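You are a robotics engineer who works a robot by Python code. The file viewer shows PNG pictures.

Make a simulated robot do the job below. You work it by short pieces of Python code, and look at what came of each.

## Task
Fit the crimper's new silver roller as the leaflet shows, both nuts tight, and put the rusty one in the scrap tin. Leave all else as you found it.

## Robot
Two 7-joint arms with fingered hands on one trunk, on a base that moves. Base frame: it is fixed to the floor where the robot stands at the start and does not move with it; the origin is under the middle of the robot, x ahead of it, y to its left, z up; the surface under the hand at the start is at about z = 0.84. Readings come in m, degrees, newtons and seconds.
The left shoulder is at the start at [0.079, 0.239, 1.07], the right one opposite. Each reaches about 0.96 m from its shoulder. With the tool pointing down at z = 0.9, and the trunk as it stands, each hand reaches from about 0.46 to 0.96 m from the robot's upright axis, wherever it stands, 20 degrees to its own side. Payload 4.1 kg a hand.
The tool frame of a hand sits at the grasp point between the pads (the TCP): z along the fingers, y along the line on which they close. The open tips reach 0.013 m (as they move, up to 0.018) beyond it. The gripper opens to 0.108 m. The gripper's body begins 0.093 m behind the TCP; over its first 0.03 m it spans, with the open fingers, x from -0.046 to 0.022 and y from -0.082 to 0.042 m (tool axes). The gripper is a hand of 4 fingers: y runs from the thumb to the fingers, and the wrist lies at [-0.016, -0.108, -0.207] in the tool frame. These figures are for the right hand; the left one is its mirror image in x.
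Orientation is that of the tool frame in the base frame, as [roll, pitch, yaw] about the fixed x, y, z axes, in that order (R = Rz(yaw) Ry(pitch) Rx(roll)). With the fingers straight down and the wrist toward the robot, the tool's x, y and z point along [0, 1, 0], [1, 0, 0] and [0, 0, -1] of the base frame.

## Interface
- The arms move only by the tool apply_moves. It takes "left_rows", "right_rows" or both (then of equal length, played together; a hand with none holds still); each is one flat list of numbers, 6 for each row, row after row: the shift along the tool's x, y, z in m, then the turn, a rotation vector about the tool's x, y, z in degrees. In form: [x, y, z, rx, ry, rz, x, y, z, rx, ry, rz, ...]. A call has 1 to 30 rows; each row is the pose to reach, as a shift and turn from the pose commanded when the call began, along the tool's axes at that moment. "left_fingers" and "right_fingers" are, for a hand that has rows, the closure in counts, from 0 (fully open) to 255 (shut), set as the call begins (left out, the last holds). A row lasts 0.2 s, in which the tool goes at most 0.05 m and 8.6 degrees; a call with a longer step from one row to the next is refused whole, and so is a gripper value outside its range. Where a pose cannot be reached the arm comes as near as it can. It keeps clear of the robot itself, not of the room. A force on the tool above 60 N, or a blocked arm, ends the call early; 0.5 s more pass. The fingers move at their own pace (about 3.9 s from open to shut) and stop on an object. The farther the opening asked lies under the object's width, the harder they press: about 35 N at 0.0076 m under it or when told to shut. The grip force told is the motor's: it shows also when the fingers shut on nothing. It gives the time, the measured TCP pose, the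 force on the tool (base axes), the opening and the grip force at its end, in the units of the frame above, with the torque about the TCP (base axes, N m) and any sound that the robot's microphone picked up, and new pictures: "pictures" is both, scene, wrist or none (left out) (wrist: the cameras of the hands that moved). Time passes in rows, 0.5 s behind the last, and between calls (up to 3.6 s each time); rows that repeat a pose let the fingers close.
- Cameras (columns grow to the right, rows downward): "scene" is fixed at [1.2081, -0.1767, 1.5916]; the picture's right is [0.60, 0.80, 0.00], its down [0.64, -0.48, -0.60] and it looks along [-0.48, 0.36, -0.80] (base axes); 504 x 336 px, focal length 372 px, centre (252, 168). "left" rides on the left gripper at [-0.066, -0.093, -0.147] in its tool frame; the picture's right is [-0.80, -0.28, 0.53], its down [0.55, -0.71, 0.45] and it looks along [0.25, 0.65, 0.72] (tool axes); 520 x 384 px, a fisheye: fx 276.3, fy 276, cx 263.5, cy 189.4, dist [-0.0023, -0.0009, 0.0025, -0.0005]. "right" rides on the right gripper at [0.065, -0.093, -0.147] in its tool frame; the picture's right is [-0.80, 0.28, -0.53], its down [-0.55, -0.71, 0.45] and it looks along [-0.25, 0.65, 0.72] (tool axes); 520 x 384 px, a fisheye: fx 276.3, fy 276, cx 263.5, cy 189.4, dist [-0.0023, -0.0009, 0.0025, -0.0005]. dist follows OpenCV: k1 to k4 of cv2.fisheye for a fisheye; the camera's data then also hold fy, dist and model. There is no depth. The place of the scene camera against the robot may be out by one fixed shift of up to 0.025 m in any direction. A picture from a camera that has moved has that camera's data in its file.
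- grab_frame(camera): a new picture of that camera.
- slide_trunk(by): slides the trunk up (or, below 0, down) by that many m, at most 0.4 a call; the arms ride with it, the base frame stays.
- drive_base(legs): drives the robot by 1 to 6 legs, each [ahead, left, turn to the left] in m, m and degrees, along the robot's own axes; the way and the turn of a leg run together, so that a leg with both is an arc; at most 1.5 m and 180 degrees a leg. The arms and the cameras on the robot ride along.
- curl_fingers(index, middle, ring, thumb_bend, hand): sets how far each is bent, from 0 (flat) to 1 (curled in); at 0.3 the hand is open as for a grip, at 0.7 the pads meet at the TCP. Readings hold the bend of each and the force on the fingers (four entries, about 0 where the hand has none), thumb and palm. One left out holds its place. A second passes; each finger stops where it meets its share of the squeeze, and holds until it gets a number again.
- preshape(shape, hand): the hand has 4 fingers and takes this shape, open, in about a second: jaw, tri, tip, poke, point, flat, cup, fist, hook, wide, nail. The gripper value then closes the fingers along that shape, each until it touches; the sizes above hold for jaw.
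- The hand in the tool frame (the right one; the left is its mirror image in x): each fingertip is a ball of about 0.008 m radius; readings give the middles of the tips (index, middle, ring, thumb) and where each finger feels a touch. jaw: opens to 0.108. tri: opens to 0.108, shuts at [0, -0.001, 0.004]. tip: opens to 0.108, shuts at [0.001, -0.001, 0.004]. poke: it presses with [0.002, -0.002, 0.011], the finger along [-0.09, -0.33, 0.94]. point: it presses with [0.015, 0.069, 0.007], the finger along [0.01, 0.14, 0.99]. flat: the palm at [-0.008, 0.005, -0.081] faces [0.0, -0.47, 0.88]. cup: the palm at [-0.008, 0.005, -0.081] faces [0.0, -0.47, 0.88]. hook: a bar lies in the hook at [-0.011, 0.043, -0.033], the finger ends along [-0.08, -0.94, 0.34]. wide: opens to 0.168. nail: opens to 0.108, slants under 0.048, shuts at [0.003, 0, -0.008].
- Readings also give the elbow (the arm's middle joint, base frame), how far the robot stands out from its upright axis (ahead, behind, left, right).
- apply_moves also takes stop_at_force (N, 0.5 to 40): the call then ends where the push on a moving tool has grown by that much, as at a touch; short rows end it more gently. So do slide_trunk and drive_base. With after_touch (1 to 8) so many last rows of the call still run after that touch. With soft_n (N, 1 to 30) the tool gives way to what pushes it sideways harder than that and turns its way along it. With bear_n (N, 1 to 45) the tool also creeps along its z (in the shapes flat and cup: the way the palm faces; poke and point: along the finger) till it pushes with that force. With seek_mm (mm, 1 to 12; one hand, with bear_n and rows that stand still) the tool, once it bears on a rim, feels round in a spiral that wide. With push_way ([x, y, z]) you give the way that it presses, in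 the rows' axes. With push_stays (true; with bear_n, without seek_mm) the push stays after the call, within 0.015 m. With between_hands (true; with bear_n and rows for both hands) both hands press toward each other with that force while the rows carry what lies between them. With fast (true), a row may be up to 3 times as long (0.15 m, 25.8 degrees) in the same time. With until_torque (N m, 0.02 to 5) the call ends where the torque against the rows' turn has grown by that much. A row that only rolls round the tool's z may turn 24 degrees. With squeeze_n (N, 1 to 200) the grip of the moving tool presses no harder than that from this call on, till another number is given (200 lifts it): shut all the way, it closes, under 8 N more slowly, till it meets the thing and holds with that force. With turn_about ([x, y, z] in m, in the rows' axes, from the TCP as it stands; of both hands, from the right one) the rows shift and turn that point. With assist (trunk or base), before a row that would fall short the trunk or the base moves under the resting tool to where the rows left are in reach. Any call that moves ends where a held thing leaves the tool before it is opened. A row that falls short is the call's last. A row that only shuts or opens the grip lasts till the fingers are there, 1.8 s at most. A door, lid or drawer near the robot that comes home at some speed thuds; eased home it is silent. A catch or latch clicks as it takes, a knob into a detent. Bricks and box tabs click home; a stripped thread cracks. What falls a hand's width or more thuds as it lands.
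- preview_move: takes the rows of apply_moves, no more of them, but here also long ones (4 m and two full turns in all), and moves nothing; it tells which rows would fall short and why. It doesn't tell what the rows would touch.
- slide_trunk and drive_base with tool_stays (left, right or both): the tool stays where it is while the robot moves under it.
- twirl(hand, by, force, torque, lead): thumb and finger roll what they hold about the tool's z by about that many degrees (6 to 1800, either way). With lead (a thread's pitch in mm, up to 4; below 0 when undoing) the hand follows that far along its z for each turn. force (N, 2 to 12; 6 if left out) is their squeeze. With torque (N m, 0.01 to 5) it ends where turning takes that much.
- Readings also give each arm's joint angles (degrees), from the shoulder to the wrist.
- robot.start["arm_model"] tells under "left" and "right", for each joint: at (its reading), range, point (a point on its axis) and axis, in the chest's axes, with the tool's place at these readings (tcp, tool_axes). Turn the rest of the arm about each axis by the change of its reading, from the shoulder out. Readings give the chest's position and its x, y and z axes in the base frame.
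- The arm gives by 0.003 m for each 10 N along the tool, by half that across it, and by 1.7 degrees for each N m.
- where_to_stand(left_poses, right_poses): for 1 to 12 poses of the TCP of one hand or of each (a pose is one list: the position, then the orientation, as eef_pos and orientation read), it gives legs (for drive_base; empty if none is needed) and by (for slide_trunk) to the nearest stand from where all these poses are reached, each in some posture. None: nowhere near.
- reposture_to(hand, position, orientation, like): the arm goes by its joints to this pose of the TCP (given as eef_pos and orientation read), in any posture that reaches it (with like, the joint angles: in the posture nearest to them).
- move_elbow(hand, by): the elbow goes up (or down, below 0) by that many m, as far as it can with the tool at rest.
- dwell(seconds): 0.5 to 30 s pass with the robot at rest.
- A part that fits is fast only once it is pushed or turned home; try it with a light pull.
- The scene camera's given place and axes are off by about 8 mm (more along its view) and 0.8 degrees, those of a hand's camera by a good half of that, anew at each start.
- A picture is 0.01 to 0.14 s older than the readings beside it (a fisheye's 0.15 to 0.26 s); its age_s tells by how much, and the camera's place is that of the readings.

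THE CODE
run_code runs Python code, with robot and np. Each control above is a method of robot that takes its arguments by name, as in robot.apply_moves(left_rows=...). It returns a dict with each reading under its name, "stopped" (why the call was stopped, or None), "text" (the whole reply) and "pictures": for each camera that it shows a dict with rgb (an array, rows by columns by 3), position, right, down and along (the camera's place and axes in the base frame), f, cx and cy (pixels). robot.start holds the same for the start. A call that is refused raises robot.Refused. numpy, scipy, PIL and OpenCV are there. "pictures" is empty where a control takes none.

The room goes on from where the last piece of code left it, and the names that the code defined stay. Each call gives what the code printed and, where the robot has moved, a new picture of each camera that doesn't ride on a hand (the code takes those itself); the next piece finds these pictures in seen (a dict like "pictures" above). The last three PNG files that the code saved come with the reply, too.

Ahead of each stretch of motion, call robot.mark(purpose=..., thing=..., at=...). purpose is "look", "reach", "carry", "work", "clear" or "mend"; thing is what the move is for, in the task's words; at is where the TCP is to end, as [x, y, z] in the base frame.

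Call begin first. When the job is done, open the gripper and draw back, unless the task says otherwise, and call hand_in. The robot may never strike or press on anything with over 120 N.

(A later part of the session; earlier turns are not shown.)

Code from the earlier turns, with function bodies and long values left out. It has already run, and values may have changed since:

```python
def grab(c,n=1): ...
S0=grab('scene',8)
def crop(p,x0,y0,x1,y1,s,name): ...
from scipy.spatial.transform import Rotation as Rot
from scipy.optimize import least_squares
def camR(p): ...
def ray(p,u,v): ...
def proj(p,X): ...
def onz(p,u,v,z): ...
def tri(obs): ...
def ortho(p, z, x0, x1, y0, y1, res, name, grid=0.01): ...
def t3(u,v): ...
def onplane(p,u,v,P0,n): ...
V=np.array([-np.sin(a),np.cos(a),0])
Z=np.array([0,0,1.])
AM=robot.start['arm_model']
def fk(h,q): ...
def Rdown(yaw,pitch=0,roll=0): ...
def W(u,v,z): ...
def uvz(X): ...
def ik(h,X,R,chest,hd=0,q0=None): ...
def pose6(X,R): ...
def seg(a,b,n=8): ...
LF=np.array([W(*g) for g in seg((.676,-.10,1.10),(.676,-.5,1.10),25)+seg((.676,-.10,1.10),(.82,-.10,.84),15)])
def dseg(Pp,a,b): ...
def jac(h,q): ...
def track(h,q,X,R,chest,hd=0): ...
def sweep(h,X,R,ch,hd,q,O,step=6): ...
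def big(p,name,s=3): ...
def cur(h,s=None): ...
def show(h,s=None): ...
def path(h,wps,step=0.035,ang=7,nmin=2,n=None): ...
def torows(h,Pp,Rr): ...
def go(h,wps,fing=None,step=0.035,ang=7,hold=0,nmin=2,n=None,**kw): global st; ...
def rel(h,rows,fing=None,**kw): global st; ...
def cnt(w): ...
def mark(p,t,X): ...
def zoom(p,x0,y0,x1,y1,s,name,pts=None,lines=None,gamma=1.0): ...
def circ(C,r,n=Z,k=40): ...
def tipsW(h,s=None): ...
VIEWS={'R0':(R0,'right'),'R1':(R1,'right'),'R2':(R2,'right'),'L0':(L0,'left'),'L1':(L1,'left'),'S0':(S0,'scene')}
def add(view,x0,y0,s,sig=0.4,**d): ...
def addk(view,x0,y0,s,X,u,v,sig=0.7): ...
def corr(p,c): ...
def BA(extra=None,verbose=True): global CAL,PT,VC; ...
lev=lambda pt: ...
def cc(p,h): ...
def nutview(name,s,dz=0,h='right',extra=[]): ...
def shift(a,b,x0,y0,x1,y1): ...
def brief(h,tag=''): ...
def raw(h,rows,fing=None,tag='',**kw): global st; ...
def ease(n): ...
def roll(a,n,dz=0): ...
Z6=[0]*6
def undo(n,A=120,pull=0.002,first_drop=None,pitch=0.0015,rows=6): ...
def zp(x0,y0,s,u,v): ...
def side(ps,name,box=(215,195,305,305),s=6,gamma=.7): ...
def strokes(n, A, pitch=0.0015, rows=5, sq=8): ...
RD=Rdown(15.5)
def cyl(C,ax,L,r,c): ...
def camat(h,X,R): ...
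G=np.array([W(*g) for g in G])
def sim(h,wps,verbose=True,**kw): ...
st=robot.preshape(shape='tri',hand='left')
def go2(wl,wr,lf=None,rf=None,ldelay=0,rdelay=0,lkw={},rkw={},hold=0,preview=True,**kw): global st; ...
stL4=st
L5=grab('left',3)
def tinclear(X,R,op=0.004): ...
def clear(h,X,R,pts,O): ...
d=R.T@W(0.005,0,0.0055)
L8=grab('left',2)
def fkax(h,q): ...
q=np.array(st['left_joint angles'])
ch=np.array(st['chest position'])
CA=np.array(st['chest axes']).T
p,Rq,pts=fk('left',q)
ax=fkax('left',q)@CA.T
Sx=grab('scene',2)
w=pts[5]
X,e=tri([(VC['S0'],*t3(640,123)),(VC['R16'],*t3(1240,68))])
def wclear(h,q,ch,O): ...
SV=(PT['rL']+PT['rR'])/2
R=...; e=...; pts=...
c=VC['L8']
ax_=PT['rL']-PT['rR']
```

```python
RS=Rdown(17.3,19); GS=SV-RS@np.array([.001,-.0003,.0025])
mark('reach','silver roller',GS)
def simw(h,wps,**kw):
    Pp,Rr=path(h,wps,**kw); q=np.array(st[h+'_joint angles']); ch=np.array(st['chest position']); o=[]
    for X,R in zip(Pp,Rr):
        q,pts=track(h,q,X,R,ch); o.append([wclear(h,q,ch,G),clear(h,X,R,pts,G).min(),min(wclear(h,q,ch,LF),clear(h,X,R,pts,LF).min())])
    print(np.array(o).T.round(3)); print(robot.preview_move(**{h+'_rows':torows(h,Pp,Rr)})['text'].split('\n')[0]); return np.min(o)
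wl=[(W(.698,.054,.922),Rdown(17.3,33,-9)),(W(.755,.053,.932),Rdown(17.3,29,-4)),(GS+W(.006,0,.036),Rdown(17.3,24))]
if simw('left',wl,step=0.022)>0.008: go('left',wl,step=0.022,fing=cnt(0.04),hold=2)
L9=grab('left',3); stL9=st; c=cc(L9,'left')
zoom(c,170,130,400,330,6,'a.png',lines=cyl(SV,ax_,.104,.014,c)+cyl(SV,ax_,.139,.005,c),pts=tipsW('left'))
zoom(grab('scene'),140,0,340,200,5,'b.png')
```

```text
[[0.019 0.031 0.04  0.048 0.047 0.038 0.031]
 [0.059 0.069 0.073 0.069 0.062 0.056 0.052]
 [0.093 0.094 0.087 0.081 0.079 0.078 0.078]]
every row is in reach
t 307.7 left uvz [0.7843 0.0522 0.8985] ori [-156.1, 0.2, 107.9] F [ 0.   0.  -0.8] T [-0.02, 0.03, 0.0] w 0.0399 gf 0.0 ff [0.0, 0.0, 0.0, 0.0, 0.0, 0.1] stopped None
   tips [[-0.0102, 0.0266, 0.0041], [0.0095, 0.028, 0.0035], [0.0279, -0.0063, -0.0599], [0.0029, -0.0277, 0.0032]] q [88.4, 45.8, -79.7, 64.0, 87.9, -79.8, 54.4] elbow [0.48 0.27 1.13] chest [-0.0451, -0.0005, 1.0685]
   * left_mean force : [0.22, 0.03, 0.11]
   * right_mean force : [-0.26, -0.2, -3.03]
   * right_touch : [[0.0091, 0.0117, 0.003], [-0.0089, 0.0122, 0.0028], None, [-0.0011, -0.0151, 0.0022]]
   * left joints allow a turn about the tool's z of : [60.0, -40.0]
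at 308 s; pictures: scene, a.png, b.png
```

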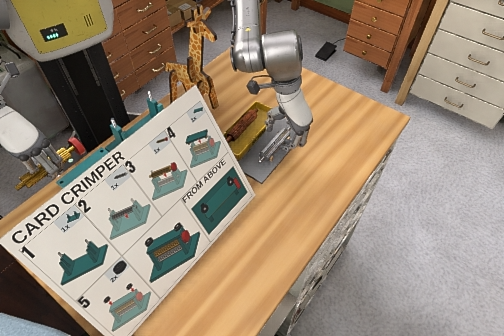

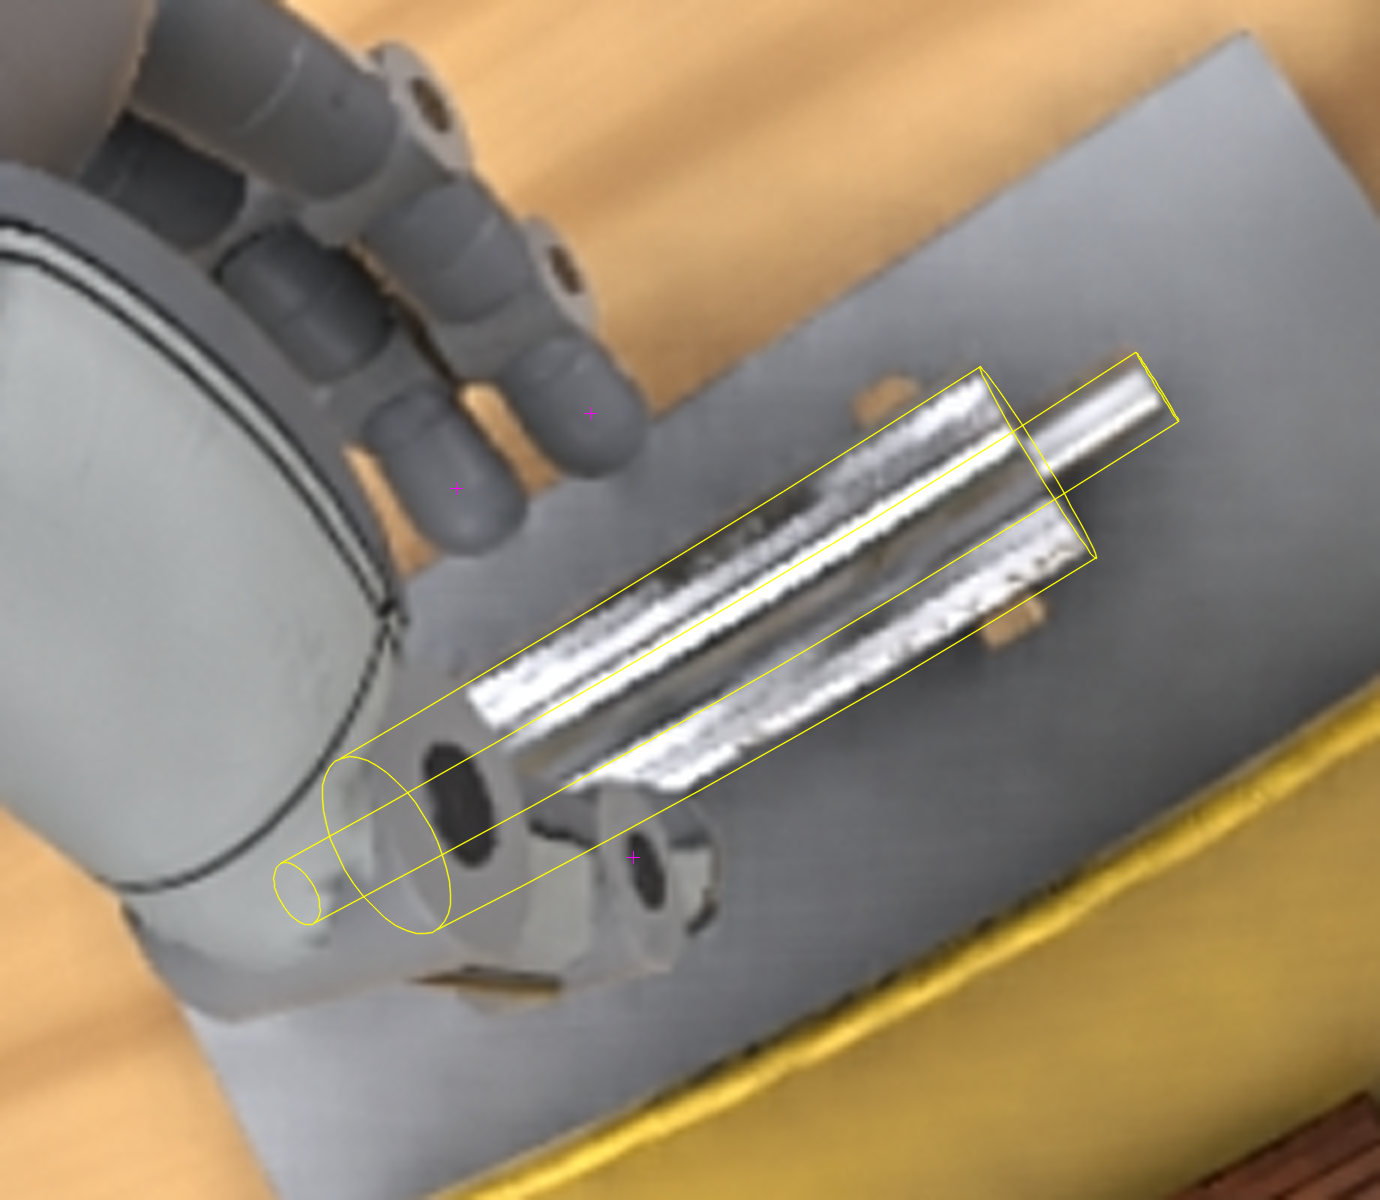

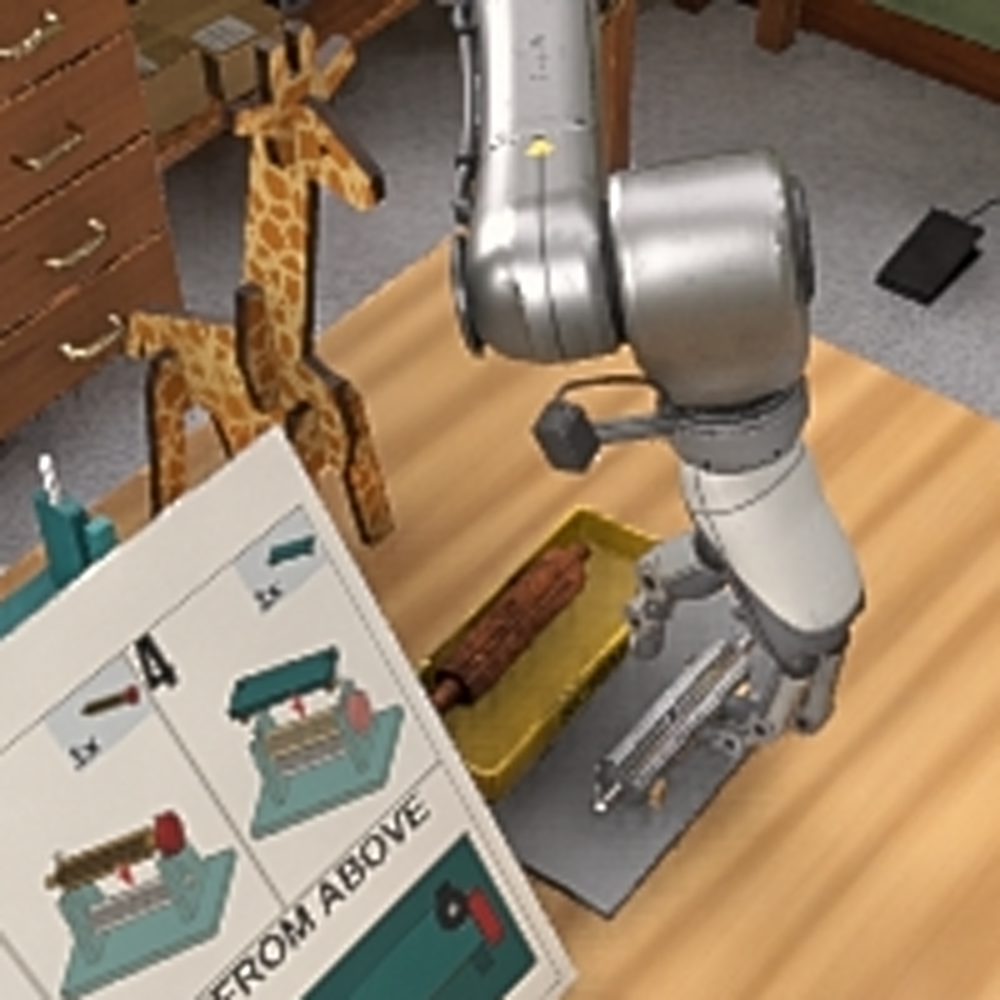

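```python
go('left',[(GS+Z*0.0005,RS)],n=7,stop_at_force=5)
L10=grab('left',2); c=cc(L10,'left')
zoom(c,170,130,400,330,6,'a.png',lines=cyl(SV,ax_,.104,.014,c)+cyl(SV,ax_,.139,.005,c),pts=tipsW('left'))
zoom(grab('scene'),140,0,340,200,5,'b.png')
X,R=cur('left'); print(R.T@(SV-X))
```

```text
t 309.9 left uvz [0.7791 0.0518 0.87  ] ori [-160.8, -0.4, 106.6] F [1.1 0.3 1.7] T [0.04, -0.01, 0.0] w 0.0406 gf 0.0 ff [1.4, 0.0, 0.0, 0.1, 0.0, 0.0] stopped stopped in row 7 (left hand): the force on the tool changed by as much as was asked; the commanded pose now lies on the row's line, as far along as the tool got
   tips [[-0.0092, 0.0269, 0.0043], [0.0095, 0.028, 0.0035], [0.0279, -0.0063, -0.0599], [0.0029, -0.0277, 0.0032]] q [85.4, 48.6, -80.9, 73.1, 81.4, -74.8, 60.5] elbow [0.48 0.29 1.12] chest [-0.0454, -0.0005, 1.0685]
   * left_touch : [[-0.005, 0.0286, 0.0134], None, None, None]
   * right_touch : [[0.0088, 0.0124, 0.0032], [-0.0075, 0.0118, 0.0022], None, [-0.0011, -0.0152, 0.0018]]
   * left joints allow a turn about the tool's z of : [70.0, -60.0]
   * stopped in row 7 (left hand) : the force on the tool changed by as much as was asked; the commanded pose now lies on the row's line, as far along as the tool got
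[ 0.0006 -0.0001  0.0084]
at 310 s; pictures: scene, a.png, b.png
```

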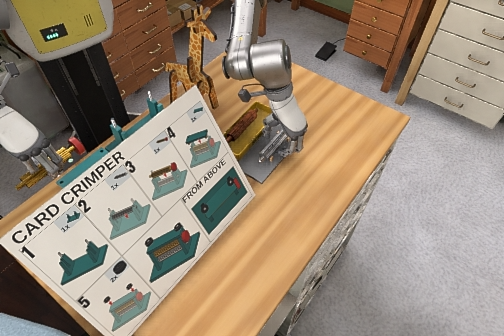

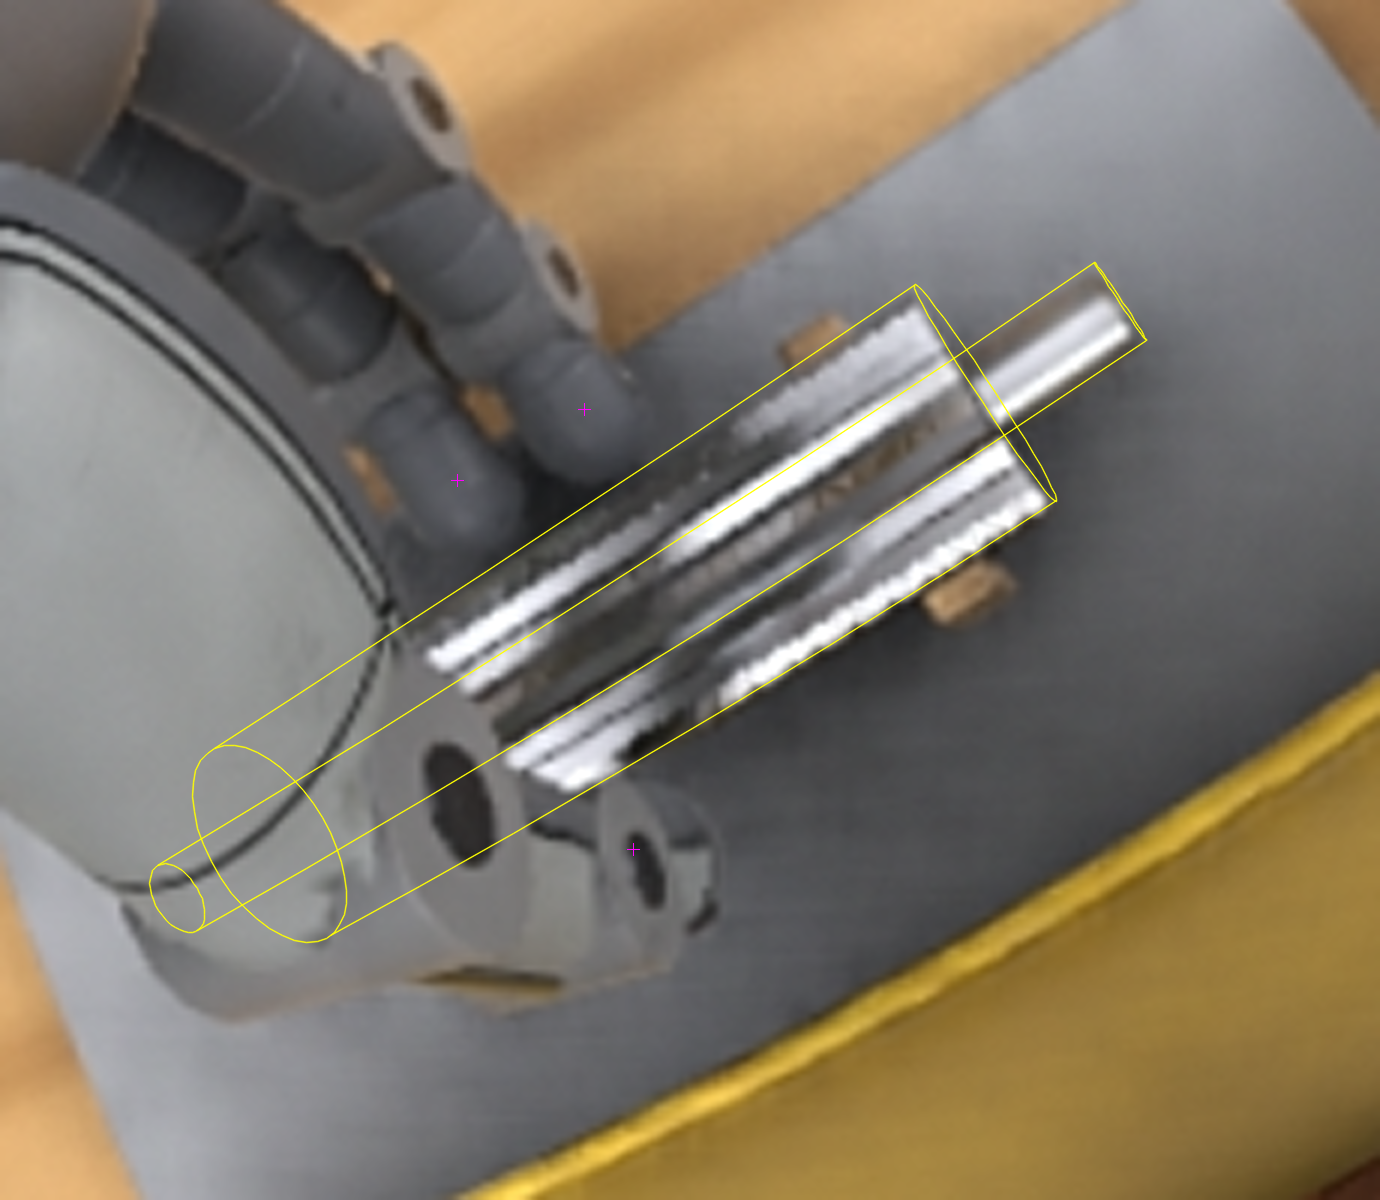

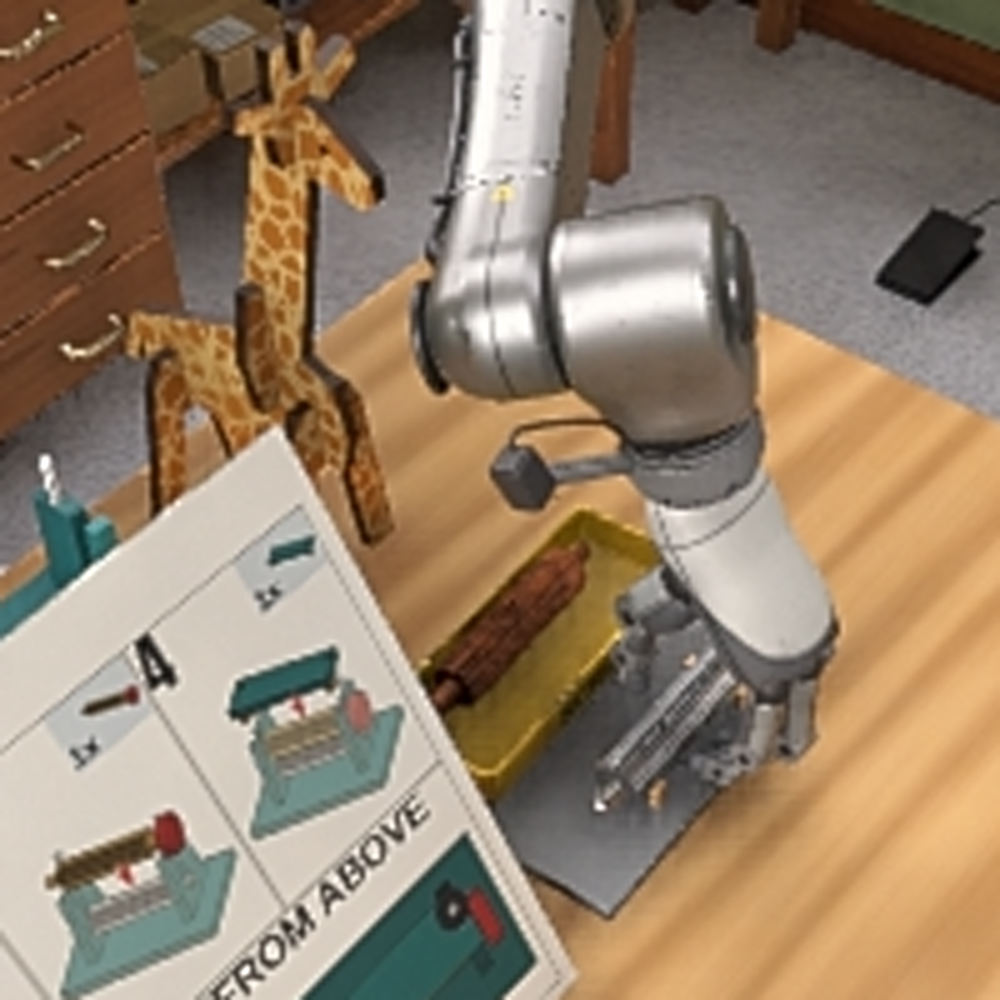

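```python
RS=Rdown(17.4,16); GS=SV-RS@np.array([.001,-.0003,.0035])
Pp,Rr=path('left',[(GS,RS)],n=3); rows=np.array(torows('left',Pp,Rr)).reshape(-1,6).tolist()
raw('left',rows,fing=cnt(0.031),tag='deeper')
X,R=cur('left'); print(R.T@(SV-X),st['left_finger forces'])
raw('left',[Z6],fing=255,squeeze_n=18,tag='grip'); print(st['left_finger forces'],st['left_fingertips'])
L11=grab('left',3); stL11=st
side([L5,L11],'a.png',box=(170,150,390,330),s=4,gamma=1)
```

```text
deeper t 311.0 [0.7775 0.0526 0.8655] ori [-163.6, 0.4, 107.8] F [0.3 0.8 4.9] Tz -0.04 w 0.0296 ff 2.8 6.8 touch [[-0.0081, 0.0156, 0.0033], [0.0103, 0.0155, 0.0029], [0.0001, -0.0121, 0.002]]  []
[-0.0001 -0.0002  0.0036] [2.8, 3.0, 0.1, 0.0, 6.8, 0.1]
grip t 312.0 [0.7762 0.0518 0.865 ] ori [-163.6, 0.4, 107.8] F [0.6 0.5 2.3] Tz -0.01 w 0.0272 ff 7.8 14.2 touch [[-0.0083, 0.0163, 0.0036], [0.0101, 0.0145, 0.0025], [-0.0003, -0.012, 0.0018]]  []
[7.8, 6.9, 0.0, 0.1, 14.2, 0.0] [[-0.0089, 0.0197, 0.0035], [0.0102, 0.0202, 0.0029], [0.0272, -0.0039, -0.0698], [0.0005, -0.0179, 0.0021]]
at 312 s; pictures: scene, a.png
```

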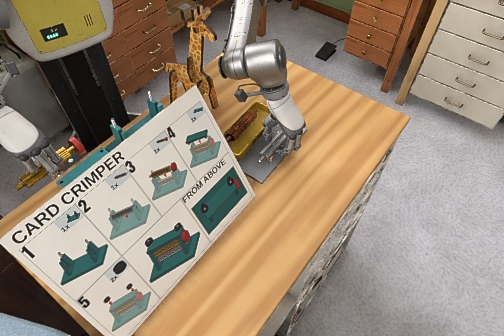

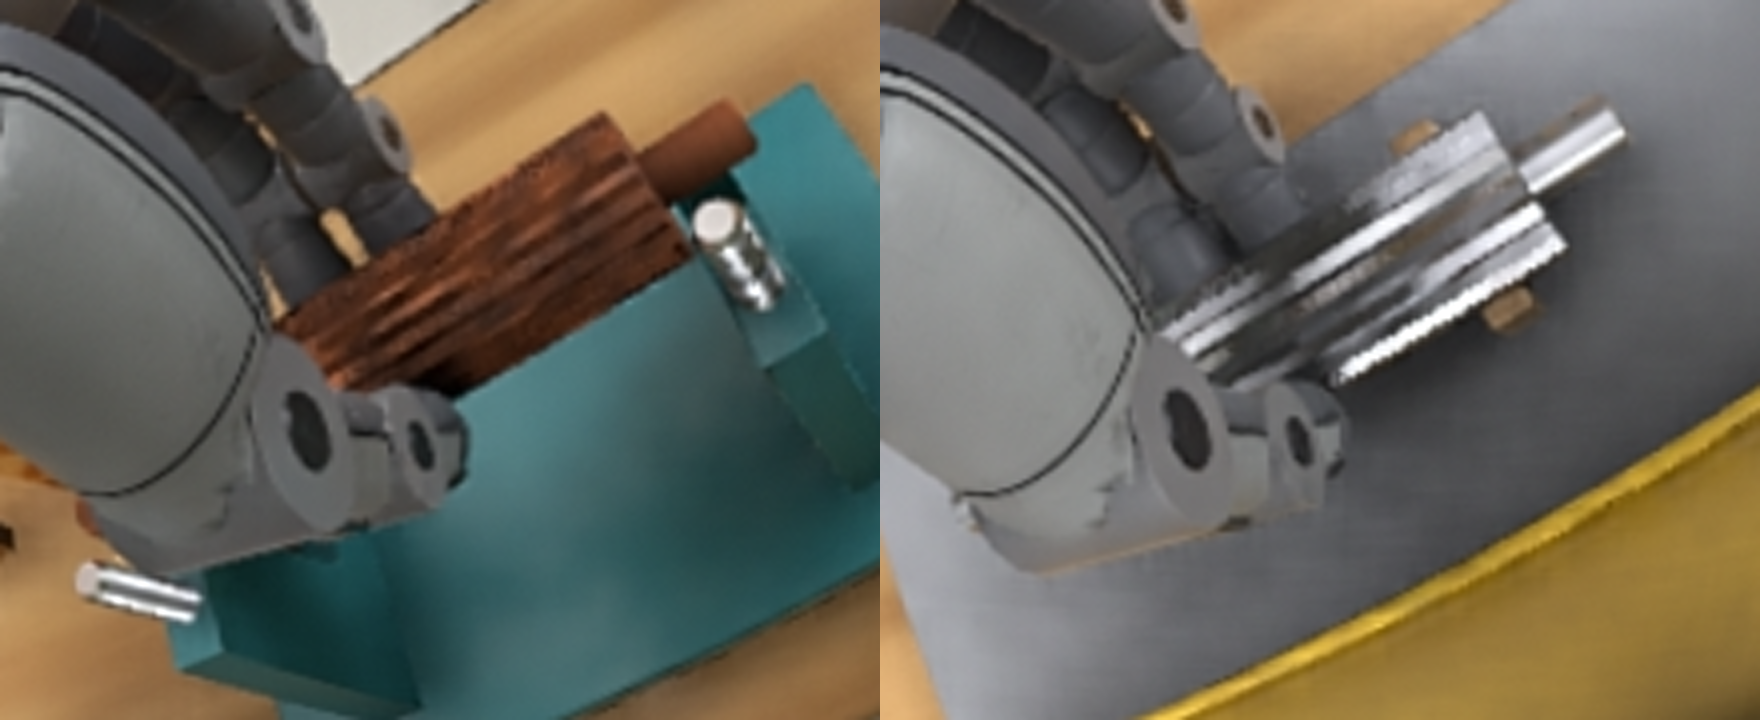

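```python
mark('carry','silver roller',W(.4812,-.1258,.878))
wl=[(GS+Z*.015,RS),(GS+W(.004,0,.045),Rdown(17.3,21,-1))]
if simw('left',wl,step=0.011)>0.004: go('left',wl,step=0.011)
L12=grab('left',3); side([L11,L12],'a.png',box=(170,150,390,330),s=4,gamma=1)
wl=[(W(.772,.055,.99),Rdown(17.3,22,-2)),(W(.745,.055,1.10),Rdown(17,20,-2)),(W(.70,.045,1.20),Rdown(17,17,-1)),(W(.595,-.04,1.25),Rdown(16,10)),(W(.50,-.125,1.17),Rdown(15.5,3)),(W(.483,-.127,1.05),RD),(W(.4812,-.1258,.972),RD)]
print(simw('left',wl,step=0.034))
```

```text
[[0.014 0.012 0.016 0.022 0.028]
 [0.048 0.048 0.053 0.057 0.057]
 [0.063 0.064 0.069 0.075 0.078]]
every row is in reach
t 313.6 left uvz [0.782  0.0515 0.9101] ori [-159.2, 0.9, 107.4] F [ 0.8  0.8 -1.3] T [-0.01, 0.04, 0.01] w 0.0267 gf 18.2 ff [7.2, 7.7, 0.1, 0.1, 13.9, 0.1] stopped None
   tips [[-0.0089, 0.0198, 0.0037], [0.0092, 0.0215, 0.0031], [0.0276, -0.0041, -0.071], [0.0005, -0.0179, 0.0021]] q [87.9, 48.4, -78.4, 69.6, 84.8, -78.8, 57.7] elbow [0.48 0.28 1.13] chest [-0.0448, -0.0008, 1.0686]
   * left_touch : [[-0.0084, 0.0152, 0.0034], [0.0083, 0.0147, 0.003], None, [-0.0005, -0.0122, 0.0034]]
   * right_touch : [[0.0093, 0.0116, 0.0034], [-0.0091, 0.012, 0.0019], None, [-0.0016, -0.0153, 0.0021]]
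   * left joints allow a turn about the tool's z of : [60.0, -50.0]
[[0.036 0.049 0.055 0.06  0.066 0.077 0.092 0.11  0.131 0.152 0.167 0.18  0.192 0.203 0.21  0.212 0.21  0.204 0.197 0.187 0.174 0.16  0.146 0.133 0.122 0.109
  0.098]
 [0.058 0.062 0.067 0.075 0.085 0.095 0.099 0.093 0.094 0.102 0.102 0.089 0.081 0.074 0.065 0.06  0.066 0.072 0.073 0.071 0.075 0.083 0.081 0.078 0.076 0.075
  0.072]
 [0.08  0.083 0.086 0.088 0.092 0.096 0.099 0.102 0.105 0.114 0.122 0.126 0.133 0.145 0.155 0.152 0.148 0.146 0.145 0.141 0.136 0.135 0.133 0.131 0.129 0.131
  0.134]]
every row is in reach
0.036157599140063494
at 314 s; pictures: scene, a.png
```

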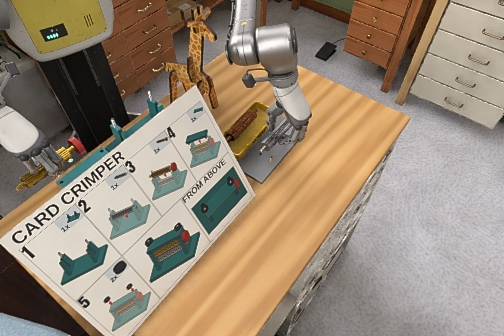

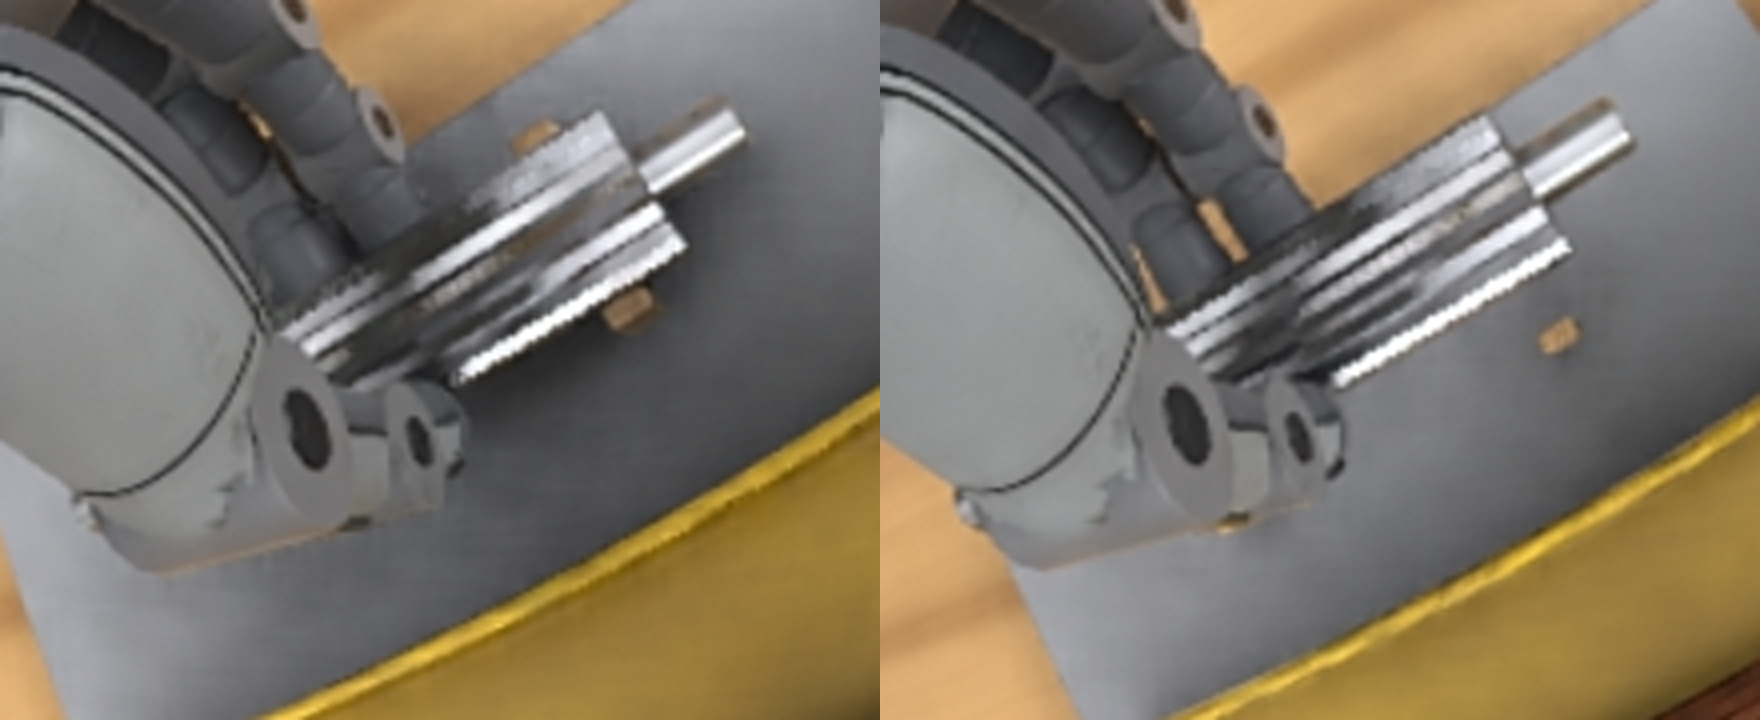

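```python
wl[-1]=(W(.4812,-.1258,.962),RD)
go('left',wl,step=0.034,hold=2)
L13=grab('left',3); R33=grab('right',3); stL13=st
side([L5,L13],'a.png',box=(170,150,390,330),s=4,gamma=1)
zoom(R33,0,0,160,200,6,'b.png',gamma=.8)
zoom(cc(L13,'left'),170,150,440,370,5,'c.png',pts=[PT[n] for n in ['sR','sL','B','C','D','pR','pL','pRi']],gamma=.8)
```

```text
t 320.8 left uvz [ 0.4808 -0.125   0.9617] ori [-179.7, -0.2, 105.4] F [ 0.2  0.4 -2.3] T [0.03, 0.03, 0.01] w 0.0248 gf 18.4 ff [7.4, 8.0, 0.0, 0.0, 15.0, 0.0] stopped None
   tips [[-0.0089, 0.0198, 0.0037], [0.0094, 0.0197, 0.0025], [0.0276, -0.0041, -0.071], [0.0005, -0.0179, 0.0021]] q [108.3, 42.9, -88.5, 129.4, 73.3, -90.5, 125.2] elbow [0.45 0.22 1.24] chest [-0.0452, -0.0007, 1.0703]
   * left_mean force : [-0.08, -0.03, -2.5]
   * left_touch : [[-0.0093, 0.0146, 0.0038], [0.0093, 0.0145, 0.0034], None, [-0.0006, -0.0128, 0.0034]]
   * right_mean force : [-0.16, -0.04, -2.57]
   * right_touch : [[0.0106, 0.0121, 0.003], [-0.0088, 0.0121, 0.002], None, [-0.0014, -0.015, 0.001]]
   * left joints allow a turn about the tool's z of : [270.0, -90.0]
at 321 s; pictures: scene, a.png, b.png, c.png
```

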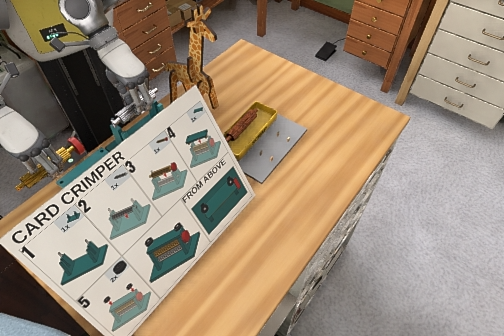

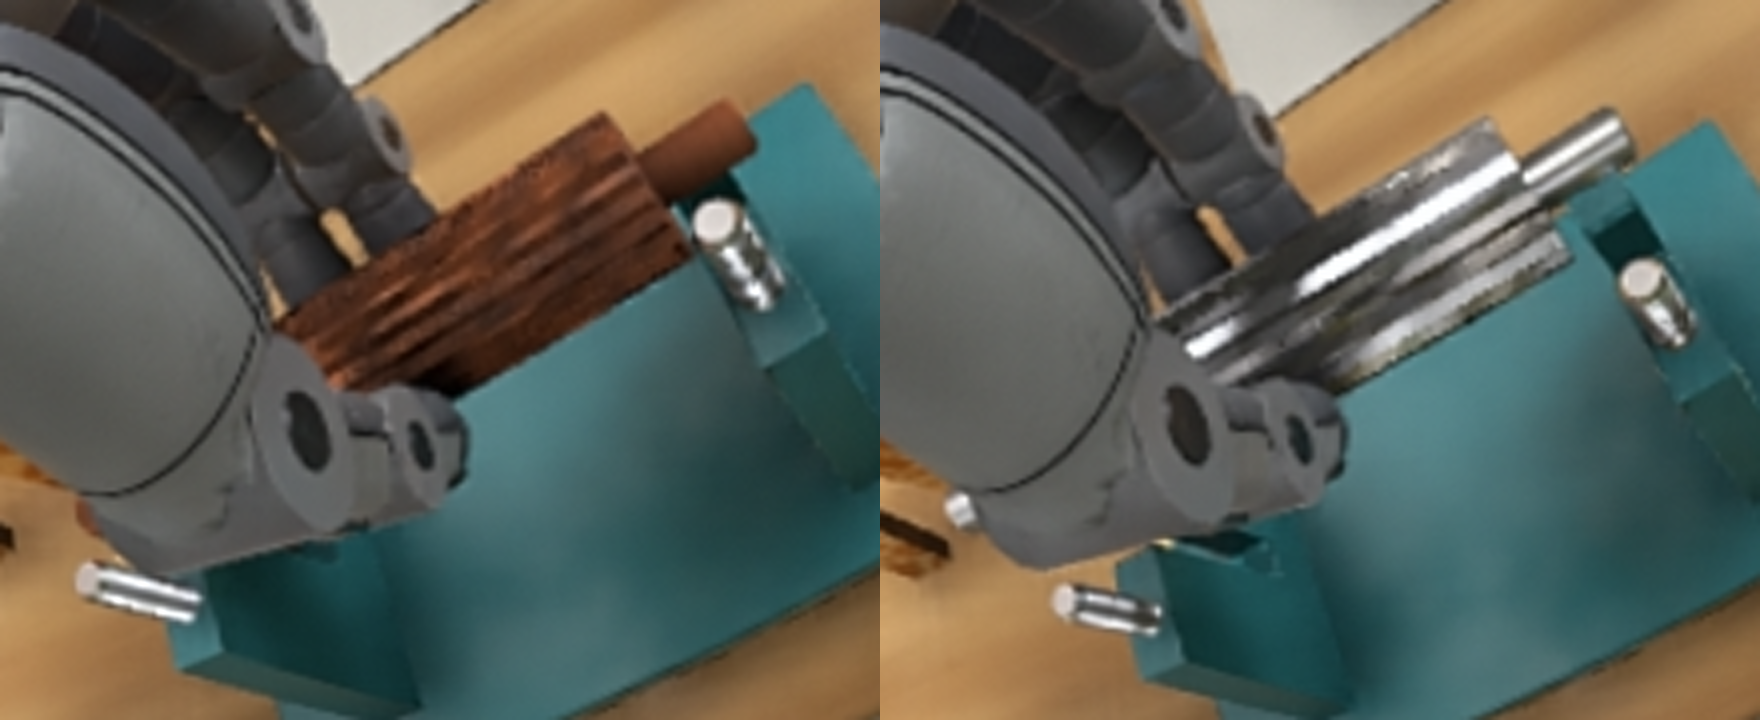

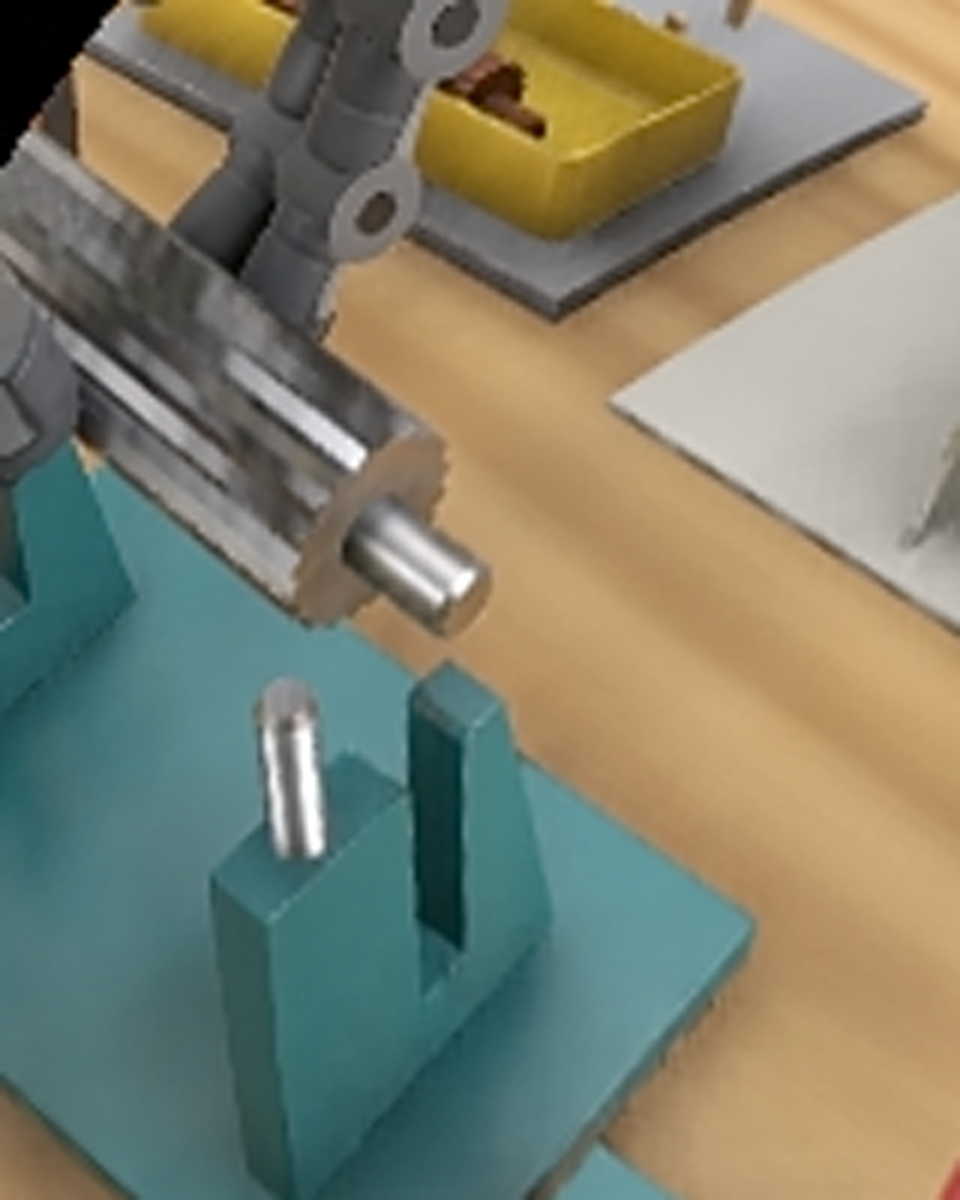

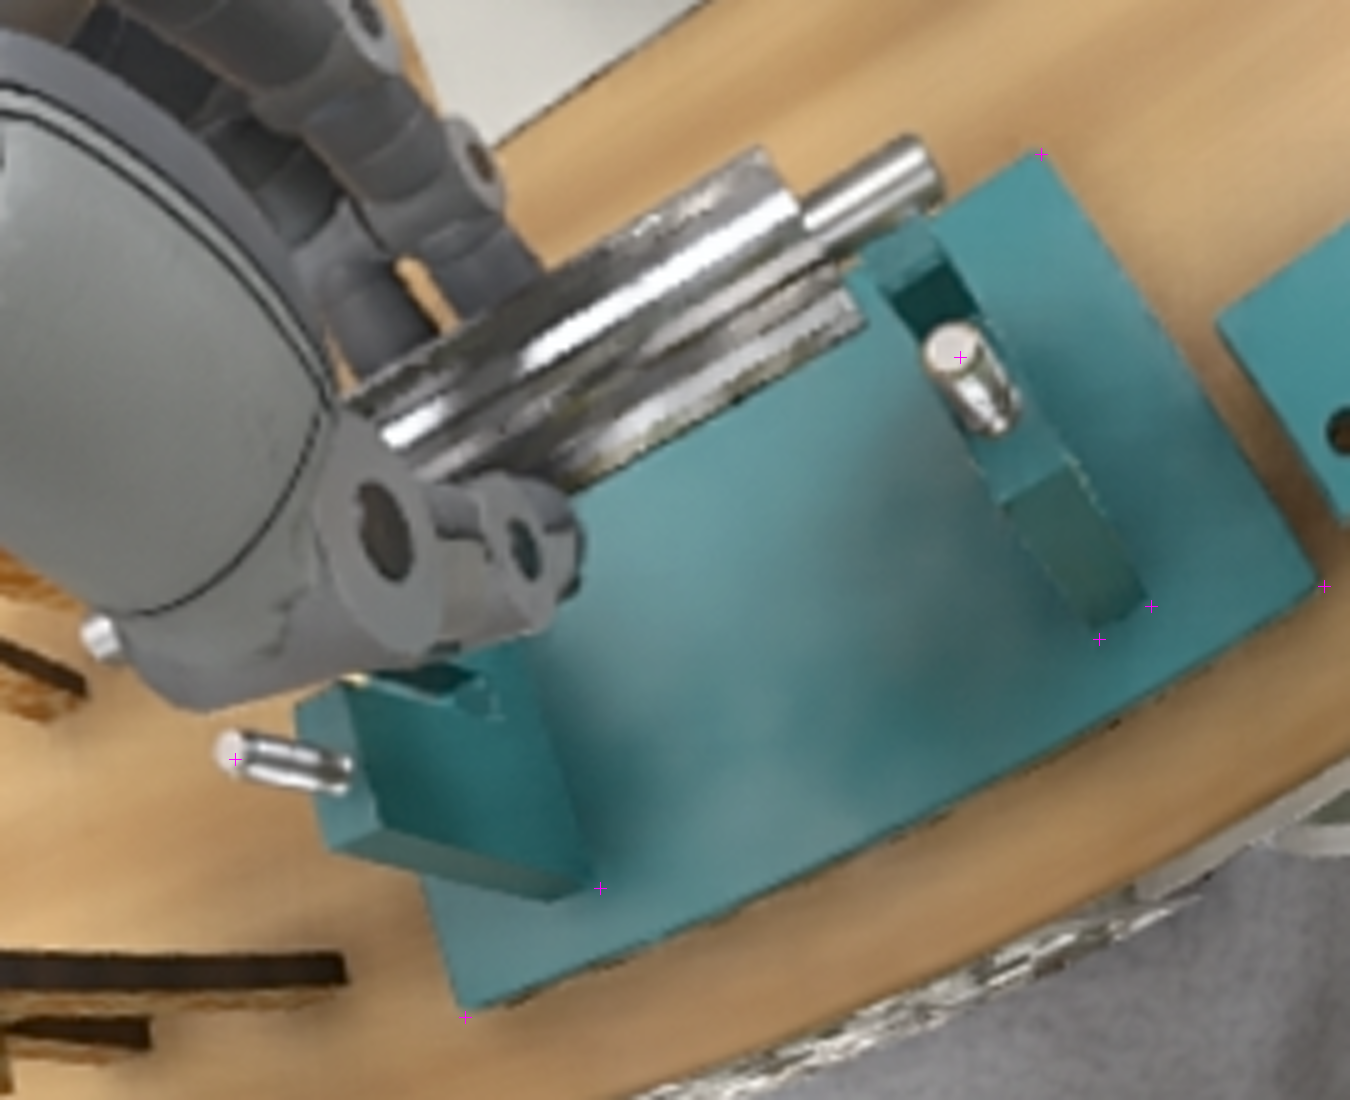

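```python
def pnp(p,h,obs,sp=.001,sr=.003):
    c0=cc(p,h)
    def f(x):
        c=corr(c0,x); return np.concatenate([(proj(c,PT[n])-uv)/0.5 for n,uv in obs.items()]+[x/np.r_[[sp]*3,[sr]*3]])
    s=least_squares(f,np.zeros(6),x_scale=.001); print('pnp rms',np.sqrt((s.fun[:-6]**2).mean())*.5,s.x*1000); return corr(c0,s.x)
def ob(x0,y0,s,**d): return {n:np.array(zp(x0,y0,s,*uv)) for n,uv in d.items()}
cl=pnp(L13,'left',ob(170,150,5,sR=(951,348),sL=(231,752),B=(1038,148),C=(1320,580),D=(465,1012),pR=(1147,600),pRi=(1093,632),pL=(593,882)))
cr=pnp(R33,'right',ob(0,0,6,sR=(287,697),B=(755,922),pR=(296,1205),SC=(609,403),G1=(910,547),MNR=(553,303),MFR=(928,100)))
E1,e=tri([(cl,*zp(170,150,5,931,166)),(cr,*zp(0,0,6,467,600))]); print('right end',uvz(E1),e)
E2,e=tri([(cl,*zp(170,150,5,815,232)),(cr,*zp(0,0,6,372,527))]); print('body end',uvz(E2),e)
d=ray(cl,*zp(170,150,5,103,638)); ts=np.linspace(.17,.3,2000); Q=cl['position']+ts[:,None]*d; E0=Q[np.argmin(abs(np.linalg.norm(Q-E1,axis=1)-.1395))]; print('left end',uvz(E0))
for n,(u,v) in dict(near_top=(408,792),far_top=(466,730),far_bot=(462,957),near_bot=(422,1003)).items(): print(n,uvz(onplane(cr,*zp(0,0,6,u,v),PT['pR'],V)))
print(uvz(PT['pL']),uvz(PT['pRi']),uvz(PT['axR']))
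M_=(E0+E1)/2
zoom(cr,0,0,160,200,6,'b.png',gamma=.8,lines=cyl(M_,E1-E0,.104,.0138,cr)+cyl(M_,E1-E0,.1395,.005,cr))
zoom(cl,170,150,400,330,6,'c.png',gamma=.8,lines=cyl(M_,E1-E0,.104,.0138,cl)+cyl(M_,E1-E0,.1395,.005,cl))
```

```text
pnp rms 0.2658073270755125 [ 0.8014  0.6564 -0.5012 -1.3548  0.1739  1.1611]
pnp rms 0.37927590904163144 [ 0.4995  1.2231  0.2612 -0.4008 -0.6187 -2.747 ]
right end [ 0.4819 -0.1944  0.9536] [[-0.2, -0.4], [-0.3, 0.3]]
body end [ 0.4819 -0.1771  0.9549] [[0.0, 0.1], [0.1, -0.1]]
left end [ 0.4814 -0.0551  0.9612]
near_top [ 0.476  -0.1901  0.9201]
far_top [ 0.4877 -0.1901  0.9221]
far_bot [ 0.4866 -0.1901  0.8685]
near_bot [ 0.4764 -0.1901  0.8677]
[ 0.4424 -0.0707  0.8517] [ 0.4416 -0.1789  0.8522] [ 0.4805 -0.195   0.8767]
at 321 s; pictures: b.png, c.png
```

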